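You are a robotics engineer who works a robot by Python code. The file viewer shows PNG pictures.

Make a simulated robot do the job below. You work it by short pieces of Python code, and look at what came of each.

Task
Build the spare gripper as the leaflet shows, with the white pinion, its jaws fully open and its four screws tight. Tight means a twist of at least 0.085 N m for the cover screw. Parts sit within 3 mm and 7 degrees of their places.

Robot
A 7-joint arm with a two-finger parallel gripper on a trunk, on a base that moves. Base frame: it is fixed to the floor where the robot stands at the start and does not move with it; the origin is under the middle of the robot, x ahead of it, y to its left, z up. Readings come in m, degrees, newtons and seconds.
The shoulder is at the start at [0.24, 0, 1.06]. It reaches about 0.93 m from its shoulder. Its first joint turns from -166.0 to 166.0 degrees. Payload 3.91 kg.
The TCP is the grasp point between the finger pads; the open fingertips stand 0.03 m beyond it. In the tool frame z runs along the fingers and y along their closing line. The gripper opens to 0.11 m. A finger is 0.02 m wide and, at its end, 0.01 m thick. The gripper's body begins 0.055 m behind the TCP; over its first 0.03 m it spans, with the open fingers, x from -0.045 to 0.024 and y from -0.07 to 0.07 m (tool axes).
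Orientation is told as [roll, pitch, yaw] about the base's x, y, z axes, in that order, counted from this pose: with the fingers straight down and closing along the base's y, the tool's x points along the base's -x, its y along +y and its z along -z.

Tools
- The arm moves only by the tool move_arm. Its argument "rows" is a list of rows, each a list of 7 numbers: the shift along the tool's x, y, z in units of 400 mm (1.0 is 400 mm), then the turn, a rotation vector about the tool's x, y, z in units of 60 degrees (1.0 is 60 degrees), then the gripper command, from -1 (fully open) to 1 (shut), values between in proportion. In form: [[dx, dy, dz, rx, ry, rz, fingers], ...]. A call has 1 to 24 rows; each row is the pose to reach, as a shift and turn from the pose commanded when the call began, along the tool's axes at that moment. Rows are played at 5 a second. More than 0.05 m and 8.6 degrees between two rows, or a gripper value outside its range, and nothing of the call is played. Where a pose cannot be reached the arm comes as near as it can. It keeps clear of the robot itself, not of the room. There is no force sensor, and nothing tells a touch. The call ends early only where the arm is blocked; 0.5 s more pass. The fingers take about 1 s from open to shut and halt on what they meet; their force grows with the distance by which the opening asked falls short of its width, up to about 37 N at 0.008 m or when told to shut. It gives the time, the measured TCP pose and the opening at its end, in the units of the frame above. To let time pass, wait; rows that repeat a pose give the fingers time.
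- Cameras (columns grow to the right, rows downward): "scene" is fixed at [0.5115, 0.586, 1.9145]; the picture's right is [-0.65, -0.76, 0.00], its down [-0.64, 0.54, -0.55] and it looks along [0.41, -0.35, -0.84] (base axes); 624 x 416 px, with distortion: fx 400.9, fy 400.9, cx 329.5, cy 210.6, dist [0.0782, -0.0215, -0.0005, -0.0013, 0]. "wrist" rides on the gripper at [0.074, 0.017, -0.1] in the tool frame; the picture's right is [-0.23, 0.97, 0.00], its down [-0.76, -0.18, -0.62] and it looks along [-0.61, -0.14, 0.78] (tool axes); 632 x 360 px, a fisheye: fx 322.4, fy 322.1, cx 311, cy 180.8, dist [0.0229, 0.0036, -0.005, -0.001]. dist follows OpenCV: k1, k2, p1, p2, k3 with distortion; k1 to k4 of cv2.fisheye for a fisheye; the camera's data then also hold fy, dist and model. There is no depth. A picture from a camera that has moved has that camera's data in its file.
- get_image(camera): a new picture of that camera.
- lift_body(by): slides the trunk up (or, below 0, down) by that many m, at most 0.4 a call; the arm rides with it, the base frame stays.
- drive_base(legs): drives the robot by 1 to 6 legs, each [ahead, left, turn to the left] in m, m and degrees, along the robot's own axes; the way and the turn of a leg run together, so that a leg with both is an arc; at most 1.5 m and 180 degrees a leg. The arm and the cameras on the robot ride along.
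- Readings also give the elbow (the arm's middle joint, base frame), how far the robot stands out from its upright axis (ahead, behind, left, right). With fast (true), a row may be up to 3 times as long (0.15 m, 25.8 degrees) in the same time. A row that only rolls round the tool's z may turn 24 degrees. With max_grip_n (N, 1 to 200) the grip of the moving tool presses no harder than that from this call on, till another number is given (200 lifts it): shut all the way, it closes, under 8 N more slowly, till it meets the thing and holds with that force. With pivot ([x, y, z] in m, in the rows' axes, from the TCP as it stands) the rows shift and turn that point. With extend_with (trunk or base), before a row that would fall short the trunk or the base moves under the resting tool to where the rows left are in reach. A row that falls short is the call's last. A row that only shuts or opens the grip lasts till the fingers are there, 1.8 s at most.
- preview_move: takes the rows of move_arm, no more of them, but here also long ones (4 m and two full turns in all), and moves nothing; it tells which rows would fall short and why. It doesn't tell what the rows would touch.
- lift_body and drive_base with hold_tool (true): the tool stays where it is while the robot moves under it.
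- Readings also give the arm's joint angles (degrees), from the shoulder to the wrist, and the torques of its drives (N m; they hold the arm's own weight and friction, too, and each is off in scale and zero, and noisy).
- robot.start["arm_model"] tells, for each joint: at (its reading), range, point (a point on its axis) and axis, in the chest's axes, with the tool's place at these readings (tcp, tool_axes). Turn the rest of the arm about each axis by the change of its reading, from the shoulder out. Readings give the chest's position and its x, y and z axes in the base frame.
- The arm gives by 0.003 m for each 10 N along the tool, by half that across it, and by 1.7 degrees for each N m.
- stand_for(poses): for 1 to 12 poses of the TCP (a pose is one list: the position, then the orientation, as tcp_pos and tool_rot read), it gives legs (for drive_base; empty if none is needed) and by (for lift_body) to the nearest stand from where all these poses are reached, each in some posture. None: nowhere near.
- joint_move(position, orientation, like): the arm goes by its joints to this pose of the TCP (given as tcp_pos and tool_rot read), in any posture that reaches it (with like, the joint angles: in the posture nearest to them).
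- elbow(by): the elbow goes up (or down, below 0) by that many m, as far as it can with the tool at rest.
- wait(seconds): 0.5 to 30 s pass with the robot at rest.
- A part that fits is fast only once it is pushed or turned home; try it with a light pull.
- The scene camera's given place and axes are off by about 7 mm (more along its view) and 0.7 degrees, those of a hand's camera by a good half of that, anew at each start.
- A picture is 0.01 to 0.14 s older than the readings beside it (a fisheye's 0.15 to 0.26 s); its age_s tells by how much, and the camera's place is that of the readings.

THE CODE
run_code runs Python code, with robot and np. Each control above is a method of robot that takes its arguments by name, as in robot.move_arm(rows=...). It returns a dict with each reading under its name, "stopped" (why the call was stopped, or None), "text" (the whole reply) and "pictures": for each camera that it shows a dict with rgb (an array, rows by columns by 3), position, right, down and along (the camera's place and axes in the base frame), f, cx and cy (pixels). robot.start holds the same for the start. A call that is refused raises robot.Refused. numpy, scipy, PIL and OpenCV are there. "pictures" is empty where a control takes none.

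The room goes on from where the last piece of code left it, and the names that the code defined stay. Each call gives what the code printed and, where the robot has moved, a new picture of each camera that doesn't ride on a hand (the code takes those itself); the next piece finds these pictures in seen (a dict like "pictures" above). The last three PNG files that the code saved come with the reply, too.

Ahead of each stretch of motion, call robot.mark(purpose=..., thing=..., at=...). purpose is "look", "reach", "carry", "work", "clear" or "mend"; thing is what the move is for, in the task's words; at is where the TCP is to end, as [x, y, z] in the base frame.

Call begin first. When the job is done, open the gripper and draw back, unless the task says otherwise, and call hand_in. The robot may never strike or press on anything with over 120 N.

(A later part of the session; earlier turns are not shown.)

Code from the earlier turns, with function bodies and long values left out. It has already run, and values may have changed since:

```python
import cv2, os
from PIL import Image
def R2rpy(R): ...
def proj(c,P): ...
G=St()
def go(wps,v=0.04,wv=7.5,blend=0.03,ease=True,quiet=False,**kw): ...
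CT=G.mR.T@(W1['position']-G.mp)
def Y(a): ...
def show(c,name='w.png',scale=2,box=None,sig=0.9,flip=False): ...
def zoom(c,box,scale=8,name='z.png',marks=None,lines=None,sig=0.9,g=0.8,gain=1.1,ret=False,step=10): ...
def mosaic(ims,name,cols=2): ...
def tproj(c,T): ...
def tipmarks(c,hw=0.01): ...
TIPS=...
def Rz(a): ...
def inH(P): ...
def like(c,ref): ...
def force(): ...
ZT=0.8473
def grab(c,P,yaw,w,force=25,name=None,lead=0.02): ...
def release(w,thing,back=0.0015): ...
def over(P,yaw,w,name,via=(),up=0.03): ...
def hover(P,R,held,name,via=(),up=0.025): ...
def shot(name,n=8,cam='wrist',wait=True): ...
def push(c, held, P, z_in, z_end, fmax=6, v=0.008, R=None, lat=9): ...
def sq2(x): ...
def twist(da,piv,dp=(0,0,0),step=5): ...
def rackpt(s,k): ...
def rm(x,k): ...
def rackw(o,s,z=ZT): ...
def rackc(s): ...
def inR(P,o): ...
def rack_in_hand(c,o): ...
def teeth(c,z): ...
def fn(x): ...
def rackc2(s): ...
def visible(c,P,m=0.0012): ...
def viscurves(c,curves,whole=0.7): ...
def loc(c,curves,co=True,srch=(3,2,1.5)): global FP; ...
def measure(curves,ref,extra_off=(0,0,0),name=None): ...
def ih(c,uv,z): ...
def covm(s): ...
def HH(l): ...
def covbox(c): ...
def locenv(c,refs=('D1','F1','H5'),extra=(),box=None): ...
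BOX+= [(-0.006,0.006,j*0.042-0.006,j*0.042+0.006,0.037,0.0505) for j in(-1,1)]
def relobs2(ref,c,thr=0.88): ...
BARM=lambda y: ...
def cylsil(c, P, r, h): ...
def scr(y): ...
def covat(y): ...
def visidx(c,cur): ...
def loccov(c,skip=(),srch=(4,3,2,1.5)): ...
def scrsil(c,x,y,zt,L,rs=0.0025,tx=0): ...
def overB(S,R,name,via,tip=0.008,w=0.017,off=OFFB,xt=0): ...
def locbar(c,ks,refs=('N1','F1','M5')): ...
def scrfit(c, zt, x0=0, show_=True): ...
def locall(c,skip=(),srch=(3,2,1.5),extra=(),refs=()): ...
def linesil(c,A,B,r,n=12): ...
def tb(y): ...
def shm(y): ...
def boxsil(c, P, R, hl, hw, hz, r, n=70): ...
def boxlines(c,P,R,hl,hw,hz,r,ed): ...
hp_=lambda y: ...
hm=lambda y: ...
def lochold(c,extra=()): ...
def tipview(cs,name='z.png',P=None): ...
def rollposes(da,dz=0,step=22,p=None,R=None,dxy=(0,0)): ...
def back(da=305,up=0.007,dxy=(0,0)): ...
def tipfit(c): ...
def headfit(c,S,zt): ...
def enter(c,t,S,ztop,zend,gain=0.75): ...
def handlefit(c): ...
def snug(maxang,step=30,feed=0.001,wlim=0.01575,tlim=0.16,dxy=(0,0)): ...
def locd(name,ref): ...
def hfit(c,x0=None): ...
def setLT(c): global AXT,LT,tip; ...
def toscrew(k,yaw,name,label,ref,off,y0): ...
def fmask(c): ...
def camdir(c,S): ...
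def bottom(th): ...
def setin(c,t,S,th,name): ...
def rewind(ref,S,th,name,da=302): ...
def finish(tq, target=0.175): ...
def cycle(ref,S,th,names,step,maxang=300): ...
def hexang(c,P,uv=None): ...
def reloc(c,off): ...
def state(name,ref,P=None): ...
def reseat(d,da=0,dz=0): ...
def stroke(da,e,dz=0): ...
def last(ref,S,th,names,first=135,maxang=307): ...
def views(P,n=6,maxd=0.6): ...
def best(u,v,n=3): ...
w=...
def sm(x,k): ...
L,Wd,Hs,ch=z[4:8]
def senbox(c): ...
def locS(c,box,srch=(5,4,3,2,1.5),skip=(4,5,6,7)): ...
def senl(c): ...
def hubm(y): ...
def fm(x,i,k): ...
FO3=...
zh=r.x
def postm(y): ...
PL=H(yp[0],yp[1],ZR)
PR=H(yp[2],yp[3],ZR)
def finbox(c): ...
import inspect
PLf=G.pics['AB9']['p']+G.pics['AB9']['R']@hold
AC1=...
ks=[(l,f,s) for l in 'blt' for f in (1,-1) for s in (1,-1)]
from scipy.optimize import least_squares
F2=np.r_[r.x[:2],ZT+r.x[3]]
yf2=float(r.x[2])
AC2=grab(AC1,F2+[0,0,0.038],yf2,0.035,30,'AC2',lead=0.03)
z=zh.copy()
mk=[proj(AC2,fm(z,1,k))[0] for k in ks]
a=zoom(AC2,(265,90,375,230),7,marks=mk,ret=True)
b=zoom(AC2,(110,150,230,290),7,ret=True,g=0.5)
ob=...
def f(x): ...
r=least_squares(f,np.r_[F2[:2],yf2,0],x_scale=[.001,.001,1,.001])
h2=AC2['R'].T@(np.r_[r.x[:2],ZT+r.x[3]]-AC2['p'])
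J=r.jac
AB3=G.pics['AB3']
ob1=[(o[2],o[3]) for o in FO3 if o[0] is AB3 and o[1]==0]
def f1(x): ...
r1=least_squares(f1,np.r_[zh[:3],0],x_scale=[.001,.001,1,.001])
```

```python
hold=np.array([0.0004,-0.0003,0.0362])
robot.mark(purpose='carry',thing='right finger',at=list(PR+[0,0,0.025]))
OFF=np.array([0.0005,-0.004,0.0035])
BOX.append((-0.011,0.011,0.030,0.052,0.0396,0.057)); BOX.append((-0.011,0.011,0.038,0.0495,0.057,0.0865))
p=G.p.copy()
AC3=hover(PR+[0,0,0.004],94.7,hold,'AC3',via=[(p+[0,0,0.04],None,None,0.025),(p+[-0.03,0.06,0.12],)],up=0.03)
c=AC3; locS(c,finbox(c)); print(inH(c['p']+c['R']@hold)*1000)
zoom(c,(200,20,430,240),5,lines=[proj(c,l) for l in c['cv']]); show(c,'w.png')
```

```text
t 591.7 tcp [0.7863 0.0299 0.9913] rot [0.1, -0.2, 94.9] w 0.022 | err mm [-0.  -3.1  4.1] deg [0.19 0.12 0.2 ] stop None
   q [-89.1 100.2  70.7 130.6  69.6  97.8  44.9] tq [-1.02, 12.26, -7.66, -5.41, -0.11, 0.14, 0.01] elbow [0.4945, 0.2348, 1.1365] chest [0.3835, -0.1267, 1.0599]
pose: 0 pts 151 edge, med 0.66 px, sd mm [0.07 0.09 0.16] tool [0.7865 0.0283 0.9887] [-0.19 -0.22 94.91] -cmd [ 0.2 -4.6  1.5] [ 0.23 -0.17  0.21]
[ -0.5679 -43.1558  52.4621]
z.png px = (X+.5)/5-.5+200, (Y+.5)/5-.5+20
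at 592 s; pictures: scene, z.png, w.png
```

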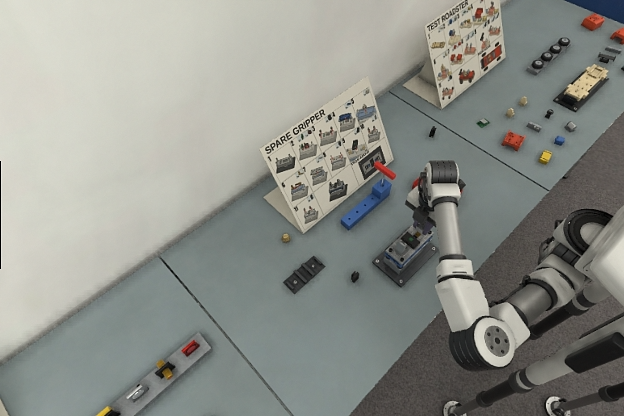

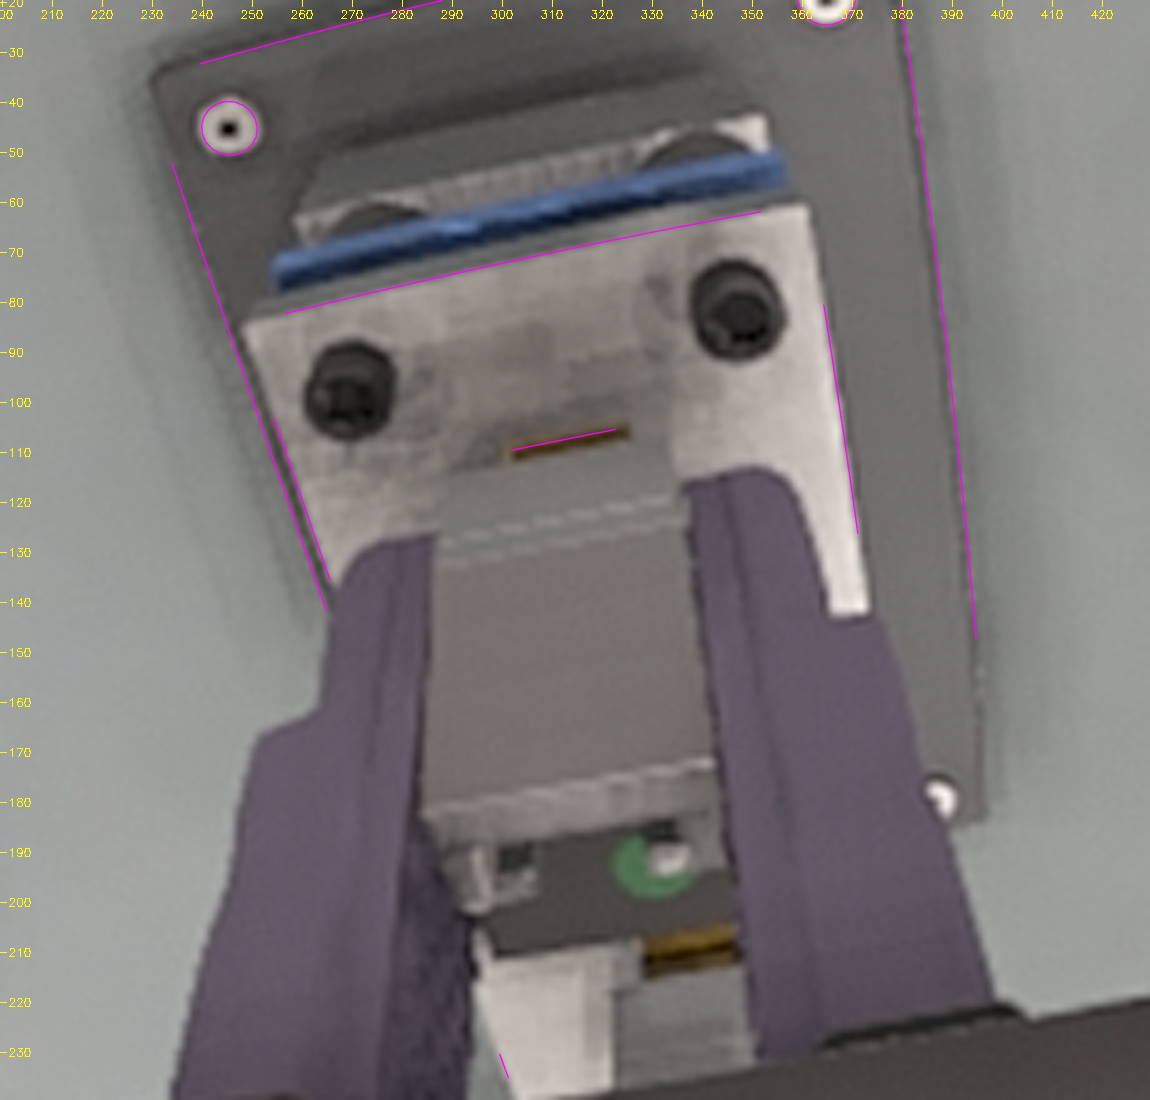

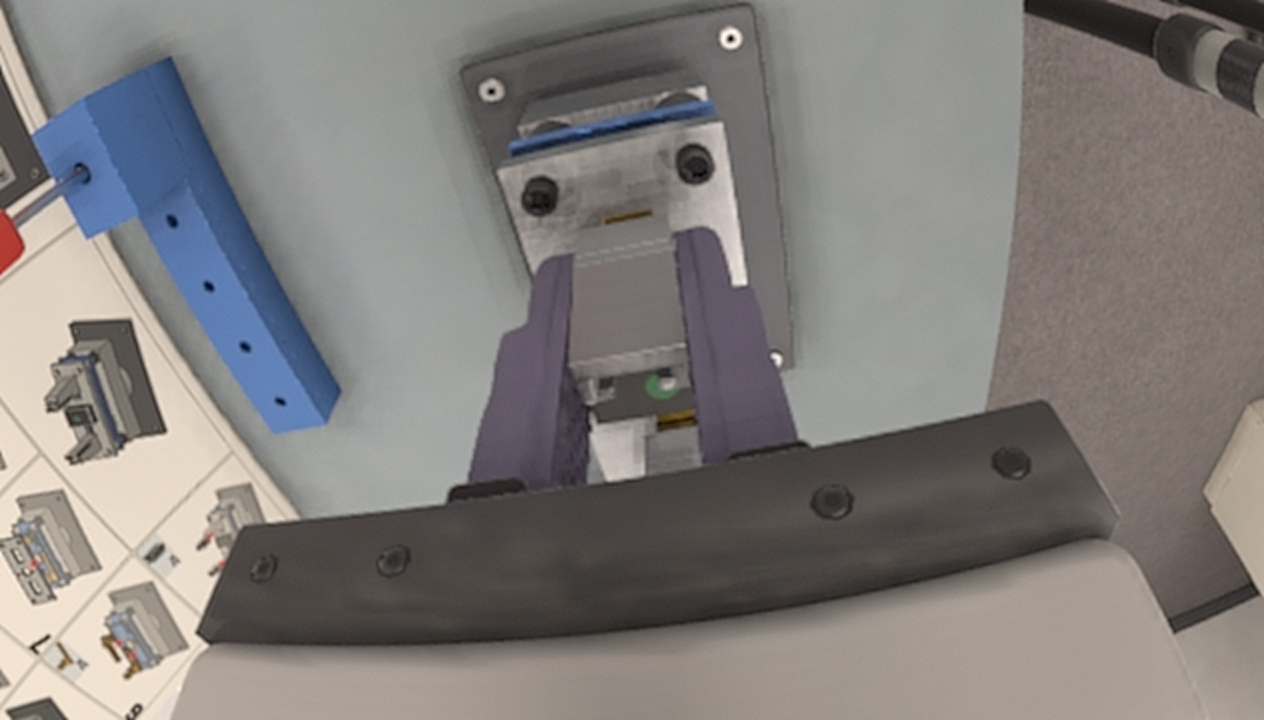

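```python
robot.mark(purpose='work',thing='right finger',at=list(PR+[0,0,0.0253]))
ok=push(AC3,hold,PR,0.9465,None,fmax=8,R=Y(94.6))
c=shot('AC4'); like(c,AC3); locS(c,finbox(c)); print(inH(c['p']+c['R']@hold)*1000); AC4=c
a=zoom(AC3,(250,70,380,220),5,ret=True); b=zoom(c,(250,70,380,220),5,ret=True); Image.fromarray(np.hstack([a,b])).save('z.png')
```

```text
push N [-1.3  0.4 -3.6] dtq [-0.52 -0.59  1.07  0.94 -0.08  0.22 -0.03]
pose: 0 pts 132 edge, med 0.68 px, sd mm [0.07 0.09 0.17] tool [0.7864 0.029  0.9845] [ 0.04 -0.02 94.39] -cmd [-0.2 -4.6  3.3] [ 0.25 -0.13  0.  ]
[ -0.7448 -42.5761  48.2853]
at 594 s; pictures: scene, z.png
```

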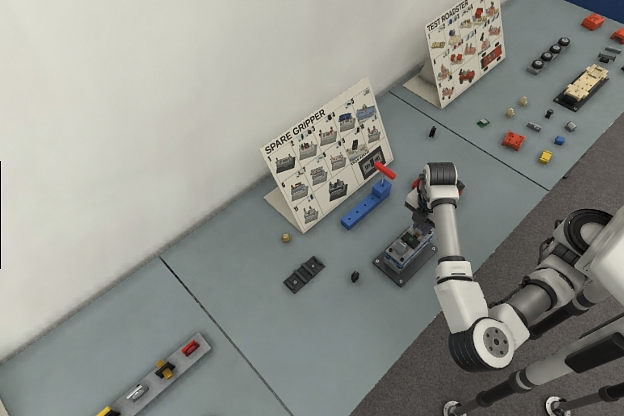

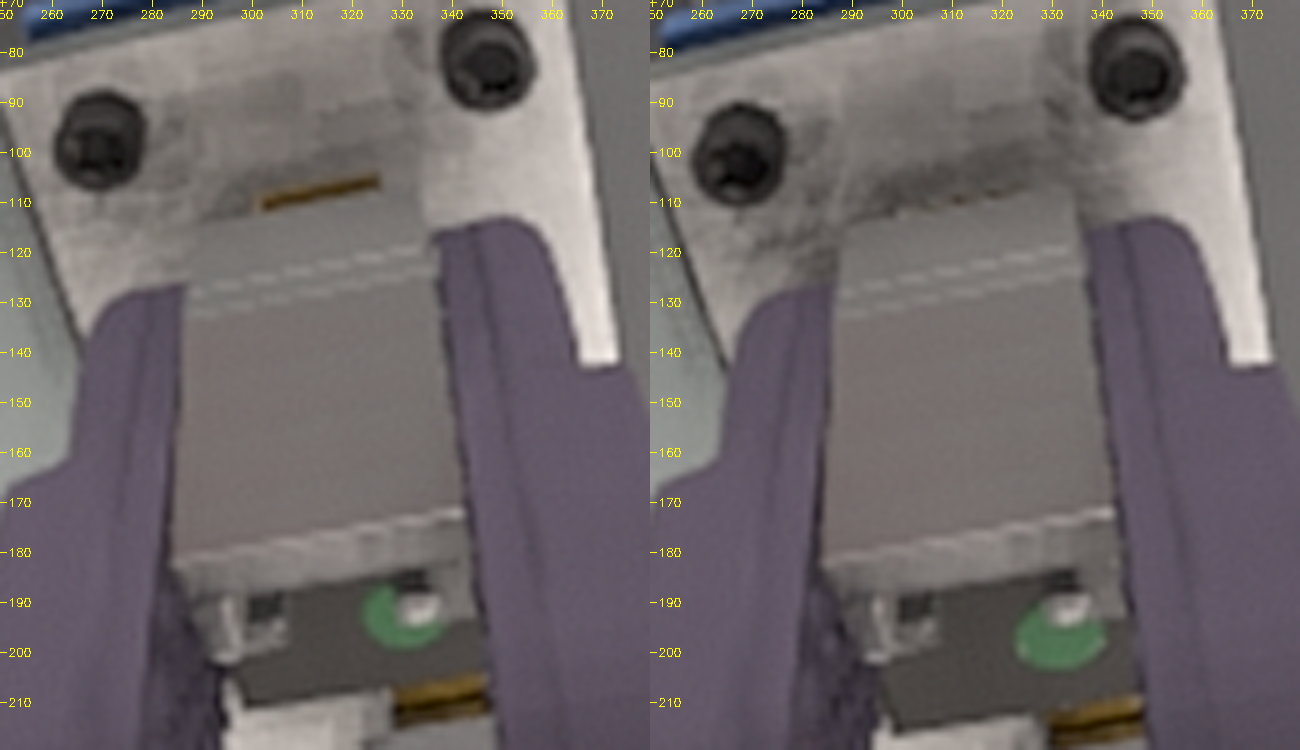

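```python
go([(G.p+[0,0,-0.006],None,None,0.005)]); F=force()
if F[2]>-13:
    go([(G.p+[0,0,-0.0075],None,None,0.005)]); F=force()
c=shot('AC5'); like(c,AC4); locS(c,finbox(c)); print(inH(c['p']+c['R']@hold)*1000); AC5=c
a=zoom(AC4,(250,70,380,220),5,ret=True); b=zoom(c,(250,70,380,220),5,ret=True); Image.fromarray(np.hstack([a,b])).save('z.png')
```

```text
t 594.6 tcp [0.7859 0.0308 0.9813] rot [0.4, 0.2, 94.3] w 0.022 | err mm [-0.7 -2.8  6.1] deg [ 0.    0.21 -0.09] stop None
   q [-89.2  99.4  71.9 130.7  70.5  97.4  45.6] tq [-0.65, 11.67, -5.85, -4.36, -0.15, 0.16, -0.01] elbow [0.4959, 0.2341, 1.129] chest [0.3832, -0.1268, 1.0601]
   push N [-0.1 -0.4 -7. ] dtq [ 0.04 -1.19  1.92  1.22  0.01 -0.04 -0.02]
t 595.5 tcp [0.7859 0.0312 0.9752] rot [0.2, 0.3, 94.3] w 0.022 | err mm [-0.7 -2.4  7.5] deg [-0.08  0.01 -0.09] stop None
   q [-89.4  99.   72.5 131.2  71.4  96.8  45.6] tq [-1.67, 10.78, -3.82, -3.42, 0.04, 0.57, -0.02] elbow [0.492, 0.2348, 1.1258] chest [0.3811, -0.1277, 1.0598]
   push N [ -1.1   1.6 -13.6] dtq [-0.98 -2.08  3.95  2.16  0.2   0.37 -0.03]
pose: 0 pts 122 edge, med 1.12 px, sd mm [0.09 0.11 0.25] tool [0.7865 0.0293 0.9755] [-0.2   0.03 94.35] -cmd [-0.1 -4.3  7.7] [ 0.21 -0.37 -0.04]
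[ -0.4867 -42.3573  39.2584]
at 596 s; pictures: scene, z.png
```

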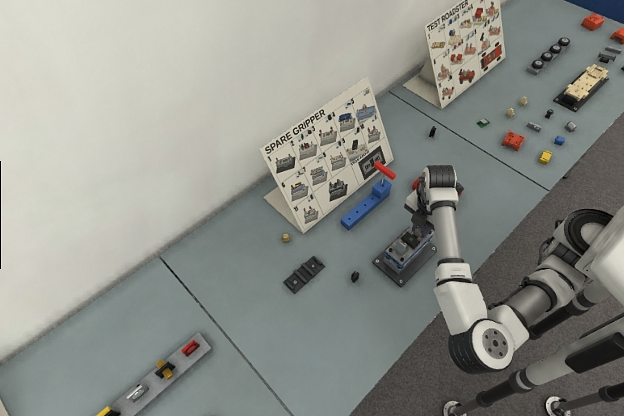

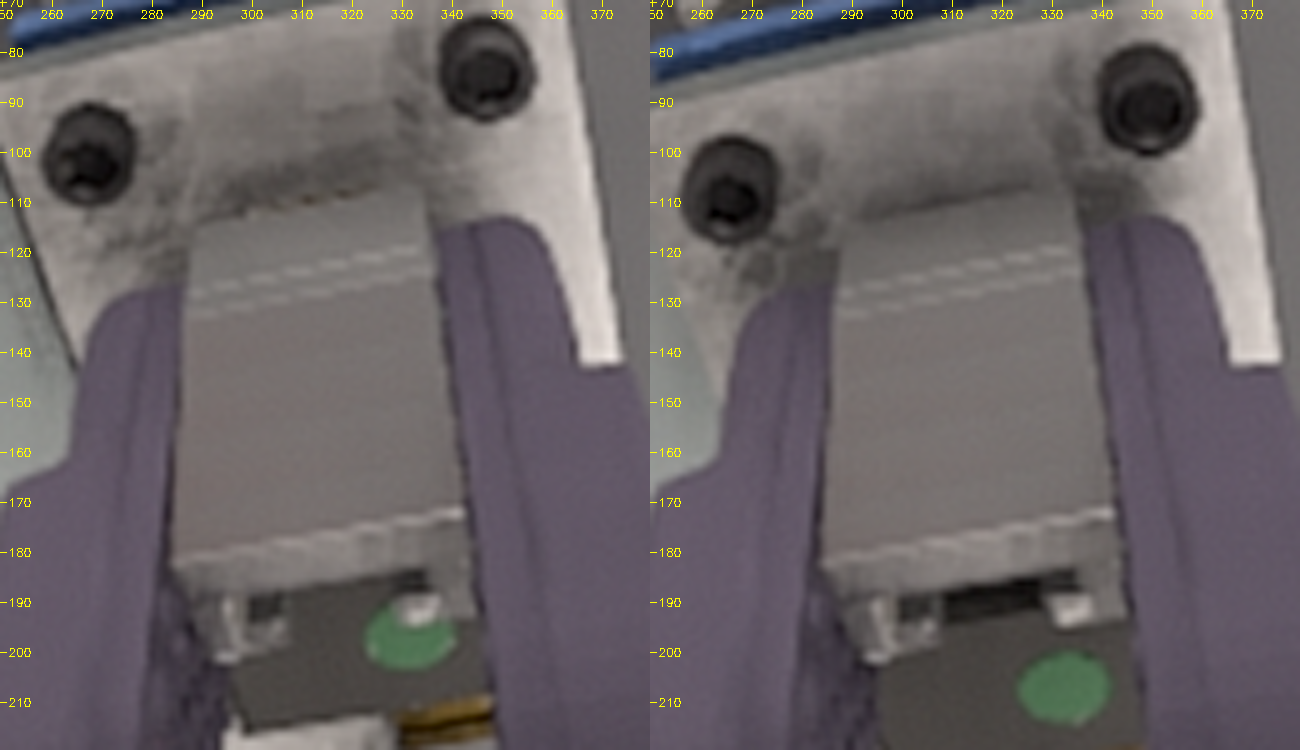

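```python
go([(G.p+[0,0,-0.003],None,None,0.004)]); F=force()
c=shot('AC6'); like(c,AC5); locS(c,finbox(c)); print(inH(c['p']+c['R']@hold)*1000); AC6=c
PRf=c['p']+c['R']@hold
P1=np.array([0.825,0.23,0.862]); P2=np.array([1.06,-0.36,0.862])
for P,nme in ((P1,'p1.png'),(P2,'p2.png')):
    vs=views(P,8); print(vs); ims=[]
    for d,k in vs:
        c=G.pics[k]; u=proj(c,P)[0]; hw=int(0.03/d*322); 
        a=zoom(c,(u[0]-hw,u[1]-hw,u[0]+hw,u[1]+hw),400/(2*hw),ret=True,g=0.5); cv2.putText(a,k,(30,50),0,0.8,(255,0,0),2); ims.append(a)
    mosaic(ims,nme,4)
```

```text
t 596.6 tcp [0.7857 0.0312 0.9751] rot [0.1, 0.3, 94.3] w 0.022 | err mm [-0.9 -2.4 10.4] deg [-0.08 -0.09 -0.09] stop None
   q [-89.4  98.9  72.6 131.2  71.5  96.8  45.6] tq [-1.42, 9.95, -1.32, -2.77, 0.08, 0.57, -0.02] elbow [0.4952, 0.2374, 1.1239] chest [0.3807, -0.1277, 1.06]
   push N [ -0.9   1.6 -21.3] dtq [-0.73 -2.91  6.45  2.81  0.24  0.37 -0.03]
pose: 0 pts 124 edge, med 0.66 px, sd mm [0.08 0.11 0.24] tool [0.7863 0.0293 0.9754] [-0.35  0.02 94.35] -cmd [-0.3 -4.3 10.7] [ 0.23 -0.52 -0.04]
[ -0.5609 -42.3415  39.1814]
[(np.float64(0.16789212463700875), 'A3'), (np.float64(0.22342634632679137), 'B5'), (np.float64(0.2476407025882546), 'A1'), (np.float64(0.2612141137073283), 'K8'), (np.float64(0.2652856768147619), 'B1'), (np.float64(0.2932431888043822), 'm22'), (np.float64(0.29354913347384), 'm15'), (np.float64(0.3076788368582317), 'W2')]
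[(np.float64(0.18196976125588749), 'AB3'), (np.float64(0.18952947164080858), 'AA3'), (np.float64(0.2181100722157277), 'AC1'), (np.float64(0.3140053396145111), 'AA1'), (np.float64(0.5694127166107008), 'U1'), (np.float64(0.595450259612382), 'm17')]
at 597 s; pictures: scene, p1.png, p2.png
```

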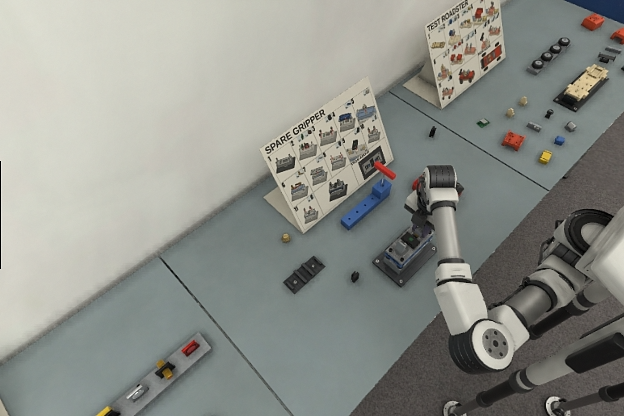

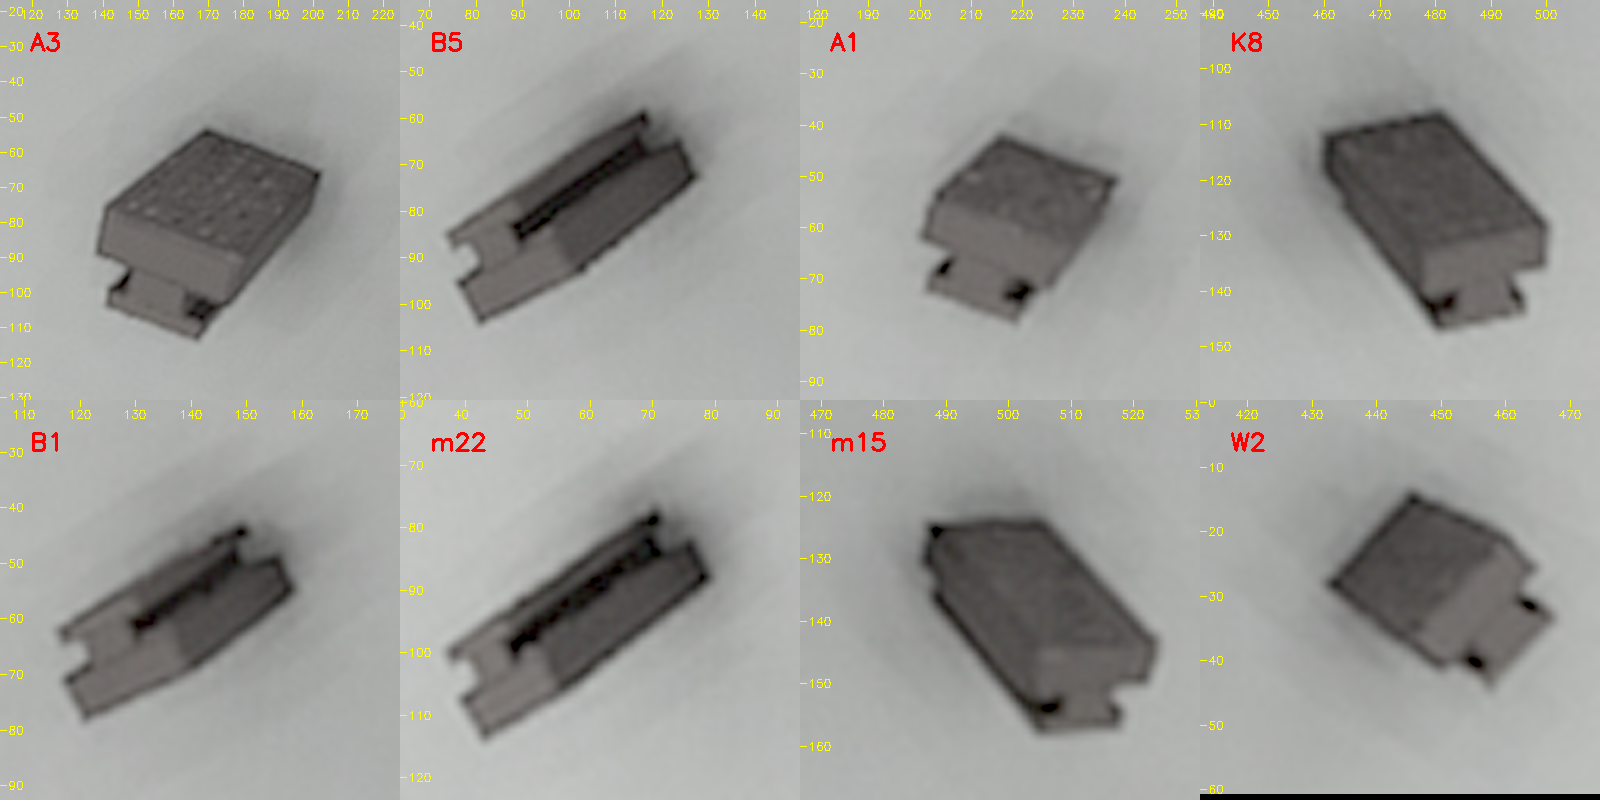

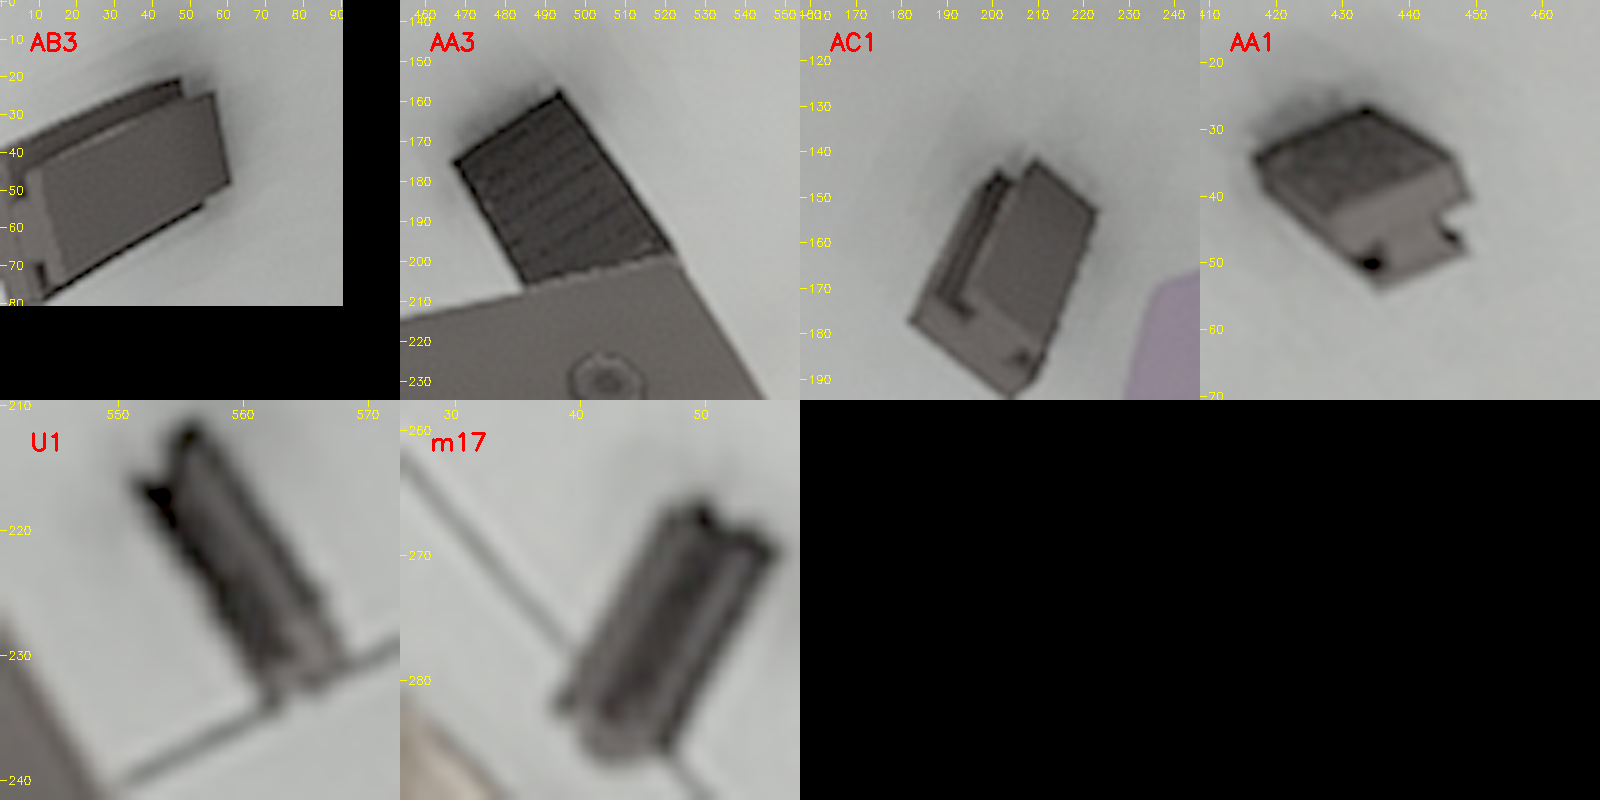

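```python
pc=G.pics
mosaic([zoom(pc['A3'],(132,46,210,120),10,ret=True,g=0.5),zoom(pc['B5'],(66,50,136,110),11,ret=True,g=0.5),zoom(pc['K8'],(452,100,508,154),13,ret=True,g=0.5),zoom(pc['A1'],(193,34,247,86),14,ret=True,g=0.5)],'p1.png',2)
mosaic([zoom(pc['AC2'],(145,176,215,258),9,ret=True,g=0.5),zoom(pc['AC1'],(174,134,232,202),11,ret=True,g=0.5),zoom(pc['AA1'],(410,20,456,60),17,ret=True,g=0.5),zoom(pc['AB2'],(30,0,110,70),10,ret=True,g=0.5)],'p2.png',2)
print(proj(pc['AB2'],P2),proj(pc['AA2'],P2))
```

```text
[[91.6577 10.4307]] [[489.6833 160.8678]]
at 597 s; pictures: p1.png, p2.png
```

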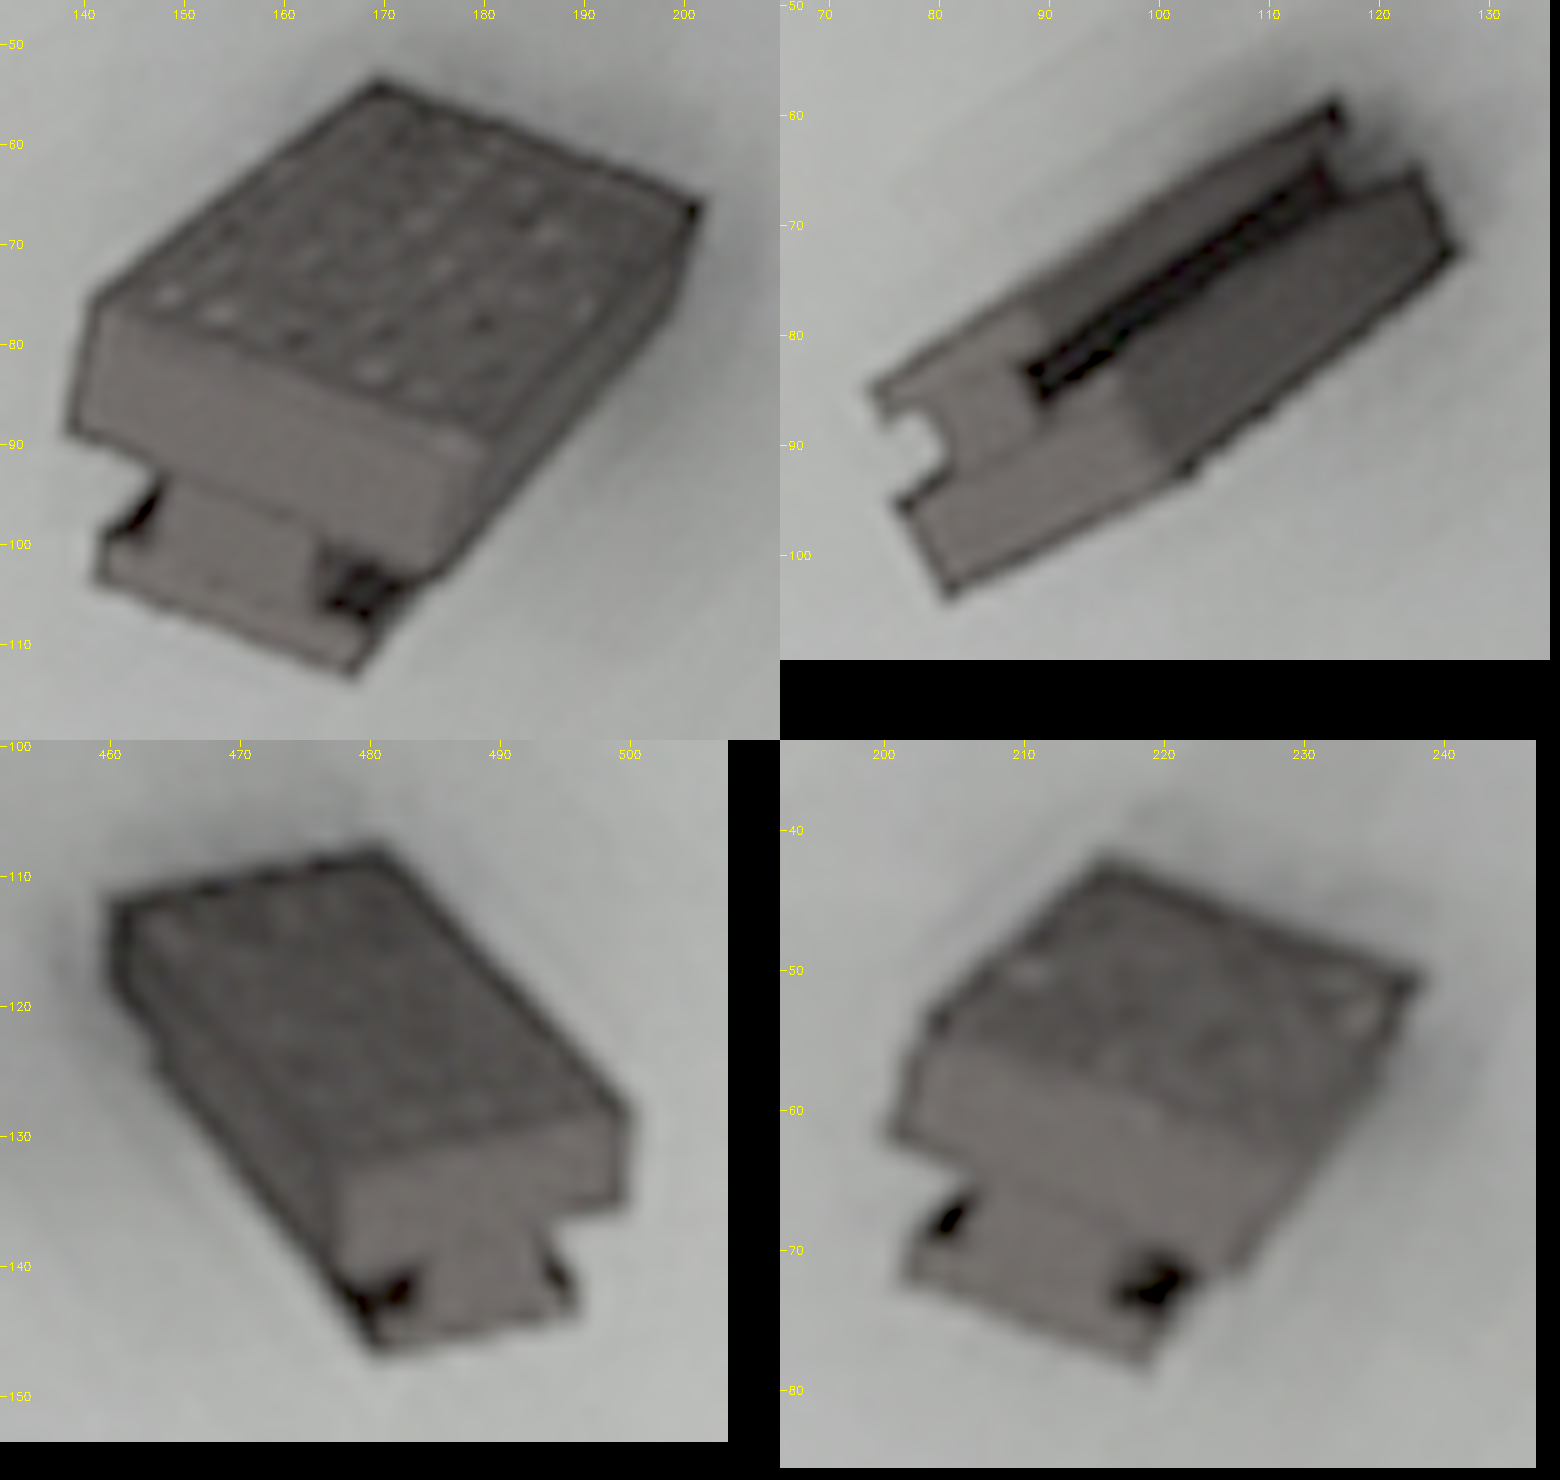

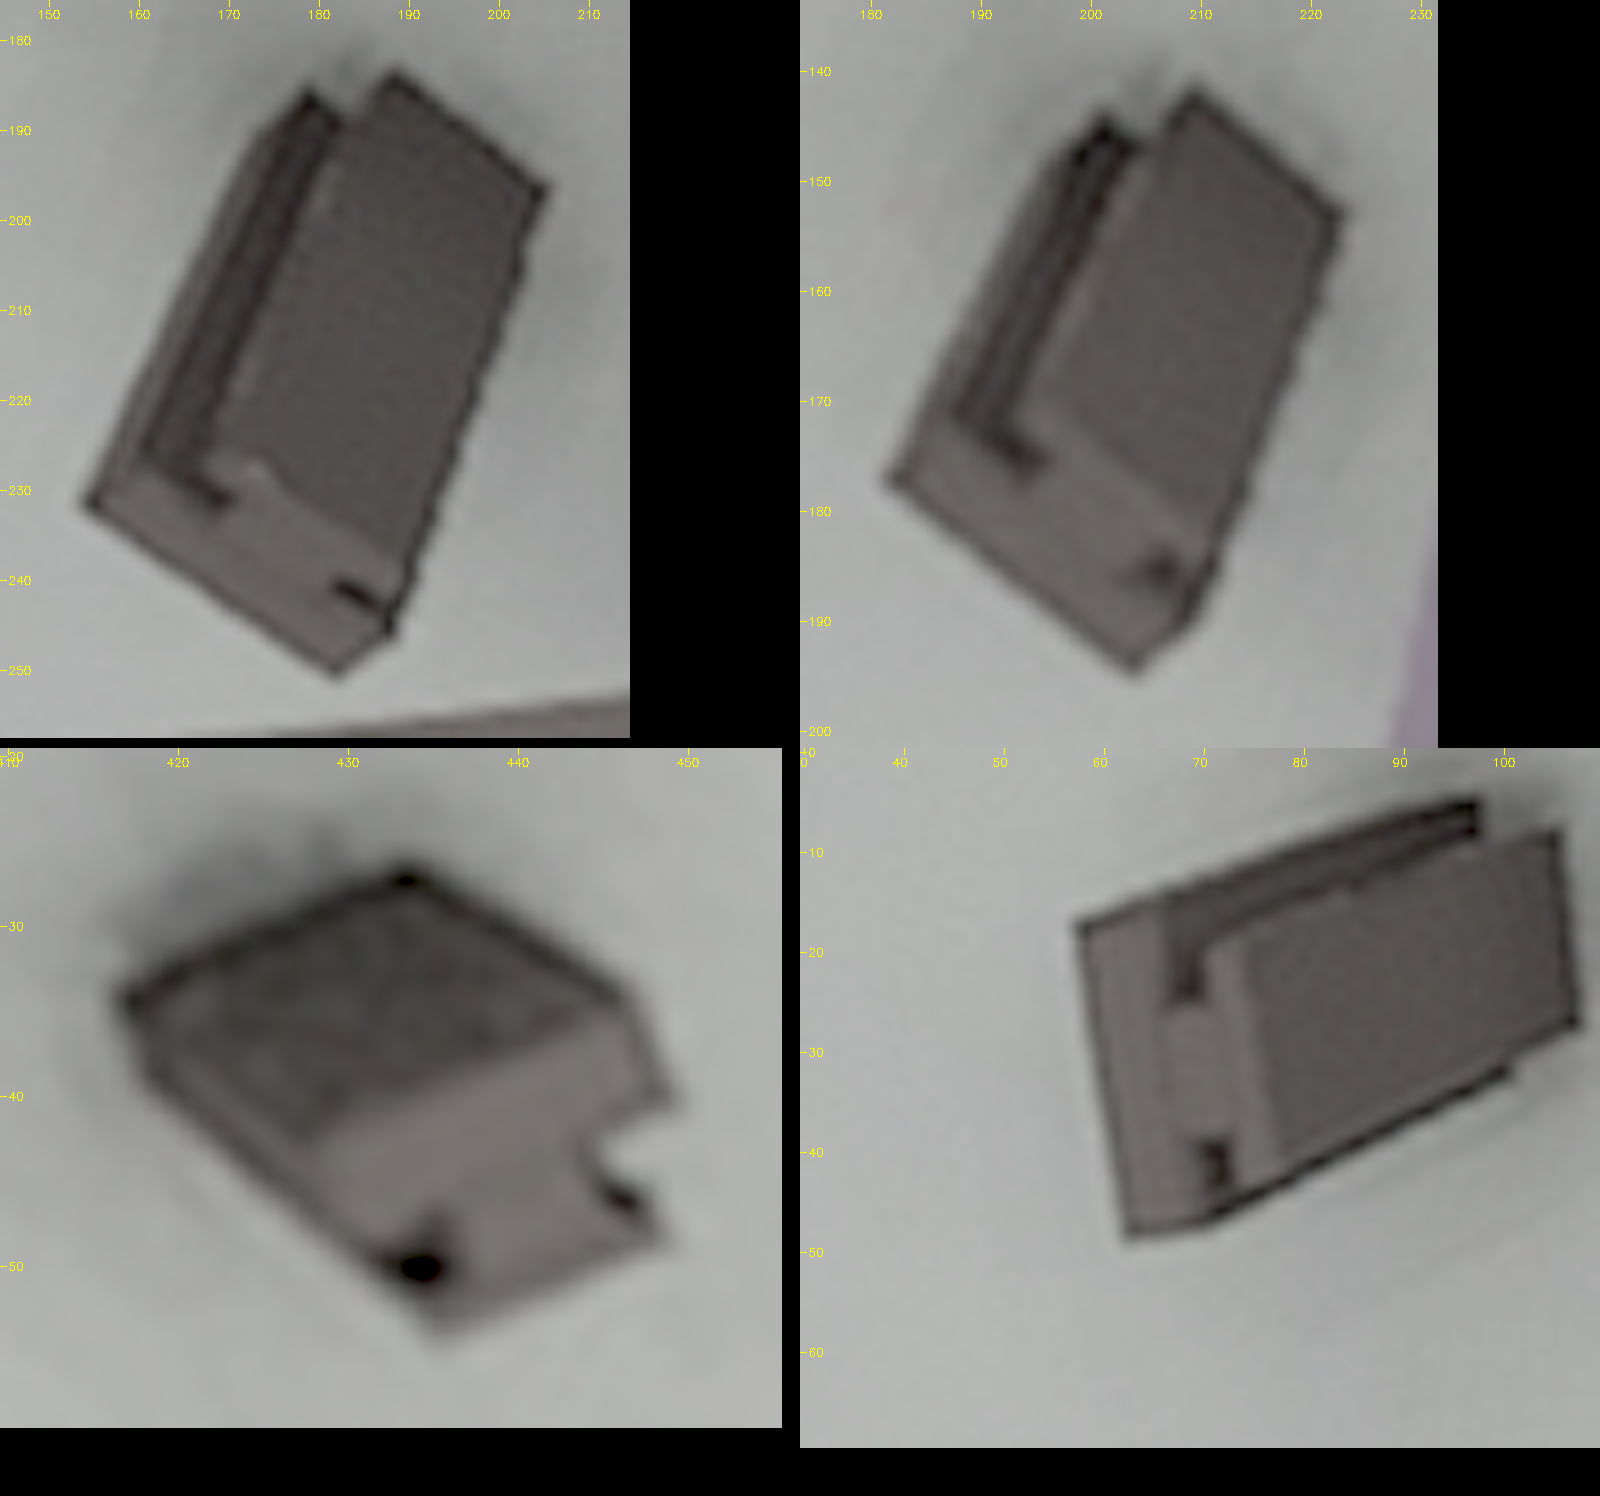

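```python
def padloc(d,k):
    W,T,Wn,Tn,Wf,Tf,Hp=d; lev,pt,s=k
    u,w={'F':(T,W),'P':(0,W),'n':(0,Wn),'m':(-Tn,Wn),'f':(-Tn,Wf),'K':(-Tn-Tf,Wf)}[pt]
    return np.array([u,s*w/2,0 if lev=='b' else Hp])
def K_(t): return (t[0],t[1],1 if t[2]=='+' else -1)
PO={'A3':(0,{'bF+':(169.35,53.35),'bF-':(202.15,65.75),'tF+':(140.55,75.25),'tF-':(180.35,89.55),'tP+':(137.95,88.95),'tP-':(176.55,103.35),'tK+':(140.75,103.75),'tK-':(167.25,113.75),'tn+':(148.05,93.35),'tn-':(163.55,99.35),'tm-':(162.75,105.55),'tf+':(141.4,99)}),
'K8':(0,{'bF+':(459.8,111.8),'bF-':(481.2,107.5),'tF-':(500.4,127.5),'tP-':(499.8,135.8),'tK-':(496.3,144),'tK+':(480.2,147.2),'tF+':(477.3,132.2)}),
'A1':(0,{'bF+':(215.7,41.5),'bF-':(238.8,50.3),'tF+':(202.9,53.2),'tP+':(200,62),'tK+':(201,72.3),'tK-':(219,78.9),'tP-':(225.9,71.7)}),
'AC2':(1,{'bK-':(188.3,183.1),'bK+':(205.8,196.4),'bP-':(179,185.2),'tF-':(153.2,231.3),'tF+':(182.1,251.3),'tP+':(188.8,246.3)}),
'AC1':(1,{'bK-':(209.5,141.3),'bK+':(223.4,152.8),'bP-':(201.2,143.8),'tF-':(181,177.2),'tF+':(204,195.5),'tP+':(209.6,190.4)}),
'AA1':(1,{'bF+':(416,33.9),'bF-':(433.6,26.1),'tF-':(446.7,33.8),'tP-':(449.6,40.5),'tK-':(449.2,48.6),'tK+':(435.2,54.5)}),
'AB2':(1,{'bK-':(105.85,7.55),'bK+':(107.95,27.55),'bP-':(97.85,4.25),'tF-':(56.95,16.95),'tF+':(61.95,49.05),'tP+':(70.35,47.55),'tK-':(73.55,18.25),'tK+':(77.85,42.25)})}
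def padfit(PO,x0):
    names=list(PO)
    def f(x):
        o=[]
        for j,n in enumerate(names):
            i,D=PO[n]; off=x[13+3*j:16+3*j]
            P=np.array([np.r_[x[3*i:3*i+2],ZT]+Rz(x[3*i+2])@padloc(x[6:13],K_(k))-off for k in D])
            o.append((proj(pc[n],P)-np.array(list(D.values()))).ravel()); o.append(off/0.003)
        return np.concatenate(o)
    x0=np.r_[x0[:13],np.zeros(3*len(names))]
    r=least_squares(f,x0,x_scale=np.r_[.001,.001,1,.001,.001,1,np.ones(len(x0)-6)*.001],loss='soft_l1'); return r
bestr=None
for sg in '+-':
    o='-' if sg=='+' else '+'
    PO['B5']=(0,{'bK'+sg:(116.2,58.2),'bP'+sg:(123.5,64.8),'bF'+sg:(127.8,72.5),'tP'+sg:(96.5,84.1),'tF'+sg:(100.8,92.3),'tK'+sg:(88.3,76.5),'tK'+o:(73.4,84.8),'tf'+o:(75.1,87.9),'tP'+o:(75.8,95.5),'tF'+o:(80.7,104.4)})
    y1=np.degrees(np.arctan2(*(pc['A3']['position']-P1)[1::-1])); y2=np.degrees(np.arctan2(*(pc['AA1']['position']-P2)[1::-1]))
    r=padfit(PO,np.r_[P1[:2],y1,P2[:2],y2,.019,.006,.007,.003,.012,.002,.028])
    print(sg,r.cost,r.x[:6],r.x[6:13]*1000)
    if bestr is None or r.cost<bestr[0].cost: bestr=(r,dict(PO))
r,PO=bestr; zp_=r.x.copy(); print(list(PO)); print(np.round(zp_[13:].reshape(-1,3)*1000,1)); print(np.abs(r.fun).max(),np.std(r.fun))
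```

```text
+ 7.356906464027489 [  0.8263   0.2341 186.7542   1.0628  -0.351   20.7298] [19.4161  6.7258  7.7556  3.9473 13.6999  2.5165 33.9076]
- 237.31677448854072 [  0.8259   0.2333 186.35     1.0628  -0.351   20.944 ] [19.0421  6.695   7.7791  3.5612 13.3779  2.8385 34.3083]
['A3', 'K8', 'A1', 'AC2', 'AC1', 'AA1', 'AB2', 'B5']
[[ 0.3  0.3 -1.8]
 [-0.4 -0.1  0.2]
 [ 0.   0.  -0.5]
 [-1.4 -0.5 -1.3]
 [-0.1 -1.5  0.5]
 [ 0.7  2.5 -0.7]
 [ 0.7 -0.1 -0.4]
 [ 0.1 -0.3  0.4]]
1.3745870850529371 0.33125841257042776
at 597 s; pictures: none, as the robot has not moved
```

```python
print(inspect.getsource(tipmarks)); print(np.array(TIPS) if not isinstance(TIPS,dict) else TIPS); print(CT)
c=AC1; w=c['w']; L=[]
for s in (-1,1):
    for x,col in ((0.01,(255,0,255)),(-0.01,(0,255,0))):
        L.append((tproj(c,[(x,s*w/2,z) for z in np.linspace(-0.02,0.03,11)]),col))
    L.append((tproj(c,[(x,s*w/2,0.03) for x in (-0.01,0.01)]),(255,255,0)))
mk=[tproj(c,(0.01,s*w/2,z))[0] for s in (-1,1) for z in np.arange(-0.02,0.031,0.01)]
a=zoom(c,(225,105,305,255),7,ret=True,lines=L,marks=mk); b=zoom(c,(335,95,415,245),7,ret=True,lines=L,marks=mk); a0=zoom(c,(225,105,305,255),7,ret=True,g=0.6)
mosaic([a0,a,b],'z.png',3)
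```

```text
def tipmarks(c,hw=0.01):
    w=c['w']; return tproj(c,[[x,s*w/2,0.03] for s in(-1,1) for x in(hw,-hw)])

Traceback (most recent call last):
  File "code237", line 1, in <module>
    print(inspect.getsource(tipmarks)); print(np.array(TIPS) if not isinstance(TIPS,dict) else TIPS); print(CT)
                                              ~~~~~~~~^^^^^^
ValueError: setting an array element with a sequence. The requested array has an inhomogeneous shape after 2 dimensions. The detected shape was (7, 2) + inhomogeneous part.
at 597 s; pictures: none, as the robot has not moved
```

```python
print(CT)
c=AC1; w=c['w']; L=[]
for s in (-1,1):
    for x,col in ((0.01,(255,0,255)),(-0.01,(0,255,0))):
        L.append((tproj(c,[(x,s*w/2,z) for z in np.linspace(-0.02,0.03,11)]),col))
    L.append((tproj(c,[(x,s*w/2,0.03) for x in (-0.01,0.01)]),(255,255,0)))
mk=[tproj(c,(0.01,s*w/2,z))[0] for s in (-1,1) for z in np.arange(-0.02,0.031,0.01)]
a=zoom(c,(225,105,305,255),7,ret=True,lines=L,marks=mk); b=zoom(c,(335,95,415,245),7,ret=True,lines=L,marks=mk); a0=zoom(c,(225,105,305,255),7,ret=True,g=0.6)
mosaic([a0,a,b],'z.png',3)
```

```text
[ 0.0771  0.0154 -0.1042]
at 597 s; pictures: z.png
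```

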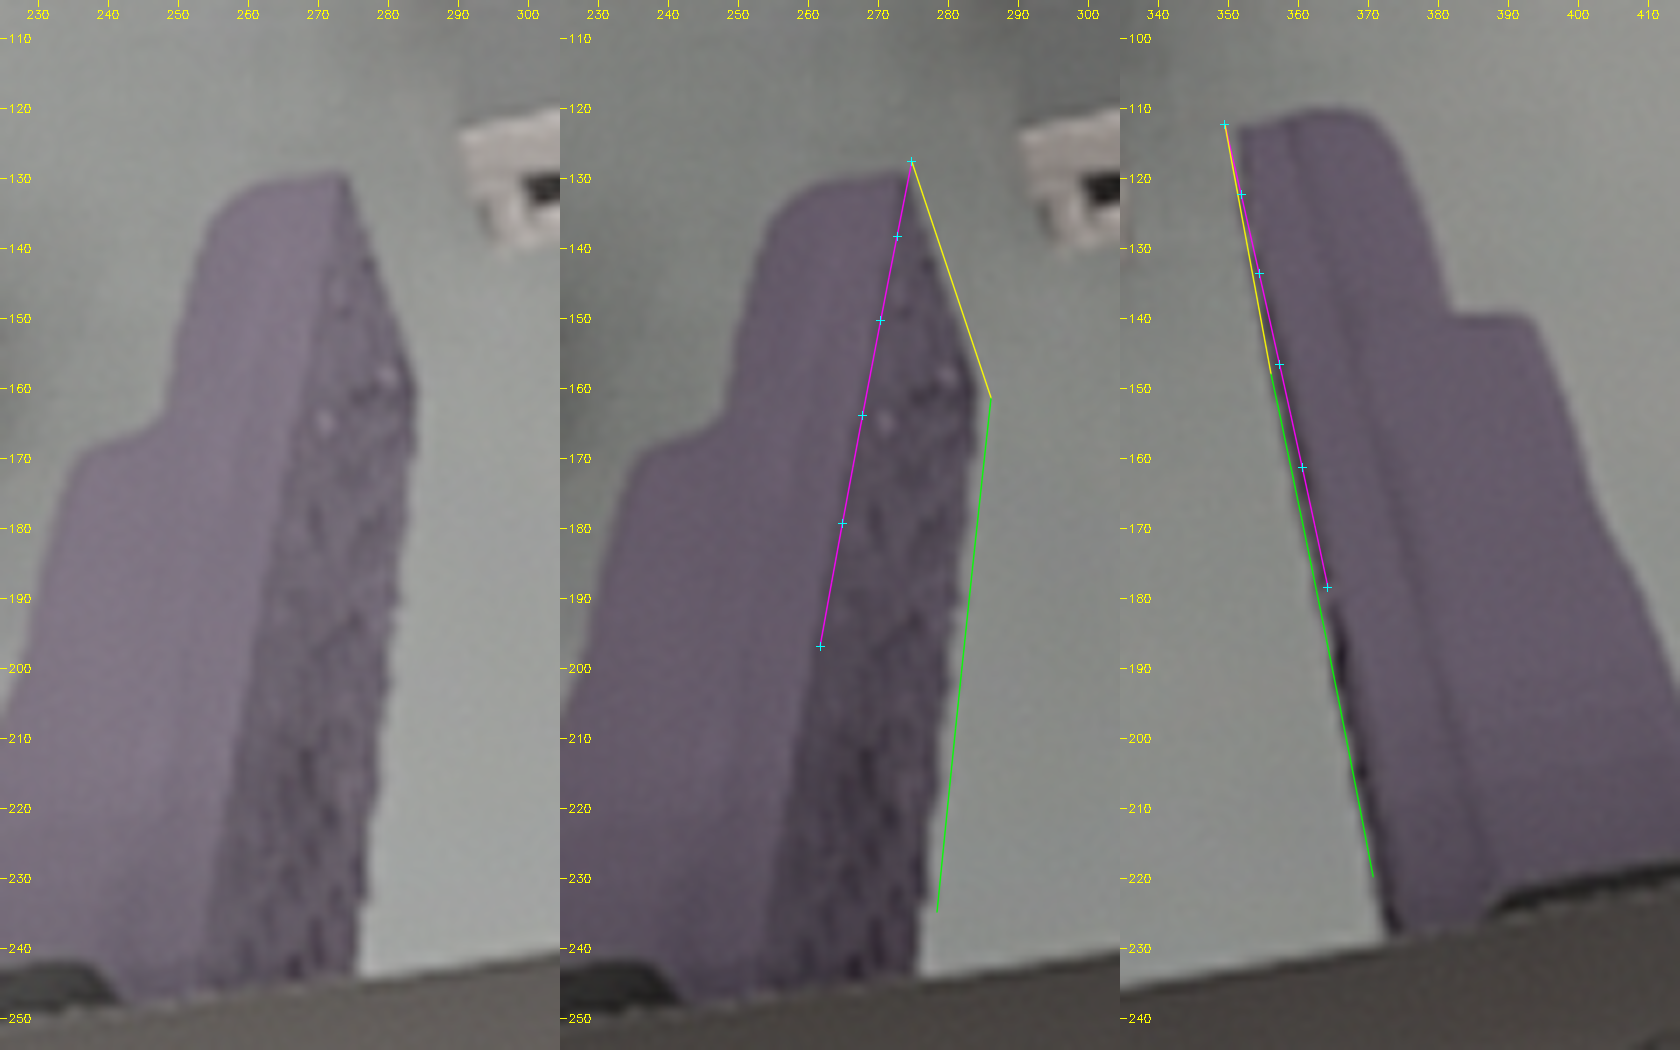

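```python
PD=np.array([0.0193,0.0066,0.0077,0.0039,0.0136,0.0025,0.0339])
BOX.append((-0.0113,0.0107,-0.0534,-0.0314,0.0393,0.0567)); BOX.append((-0.0113,0.0107,-0.0508,-0.0393,0.0567,0.0862))
release(0.033,'right finger',0.007)
AC7=shot('AC7',wait=False); like(AC7,AC6)
Q2p=np.r_[zp_[3:5],ZT]; yq2=float(zp_[5]); hp=np.array([0.0108,0,0.040])
T=Q2p-Y(yq2)@hp
robot.mark(purpose='reach',thing='pad',at=list(T))
OFF=np.array([0.003,-0.003,0.002]); p=G.p.copy()
AD1=over(T+[0,0,0.033],yq2,0.033,'AD1',via=[(p+[0,0,0.05],None,None,0.025),(p+[0.015,-0.025,0.075],),(np.array([1.0,-0.28,1.02]),Y(35))],up=0.035)
def padlines(c,P,yaw,d=None):
    d=PD if d is None else d; Rm=Rz(yaw) if np.isscalar(yaw) else yaw
    ring=['F+','F-','P-','n-','m-','f-','K-','K+','f+','m+','n+','P+','F+']
    return [proj(c,np.array([P+Rm@padloc(d,K_(l+k)) for k in ring])) for l in 'bt']
a=zoom(AD1,(275,70,355,160),9,ret=True,g=0.5); b=zoom(AD1,(275,70,355,160),9,ret=True,g=0.5,lines=padlines(AD1,Q2p,yq2)); mosaic([a,b],'z.png'); show(AD1,'w.png')
```

```text
t 602.3 tcp [ 1.0701 -0.347   0.9195] rot [-0.1, 0.3, 21.0] w 0.0327 | err mm [ 0.2 -2.9  1.2] deg [-0.2   0.24  0.27] stop None
   q [ -9.2  97.2  90.1  68.5  83.   92.6 103.7] tq [-0.24, 20.19, -8.52, -3.83, -0.12, 0.13, 0.04] elbow [0.8348, -0.0705, 1.1051] chest [0.3816, -0.1273, 1.0594]
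at 603 s; pictures: scene, z.png, w.png
```

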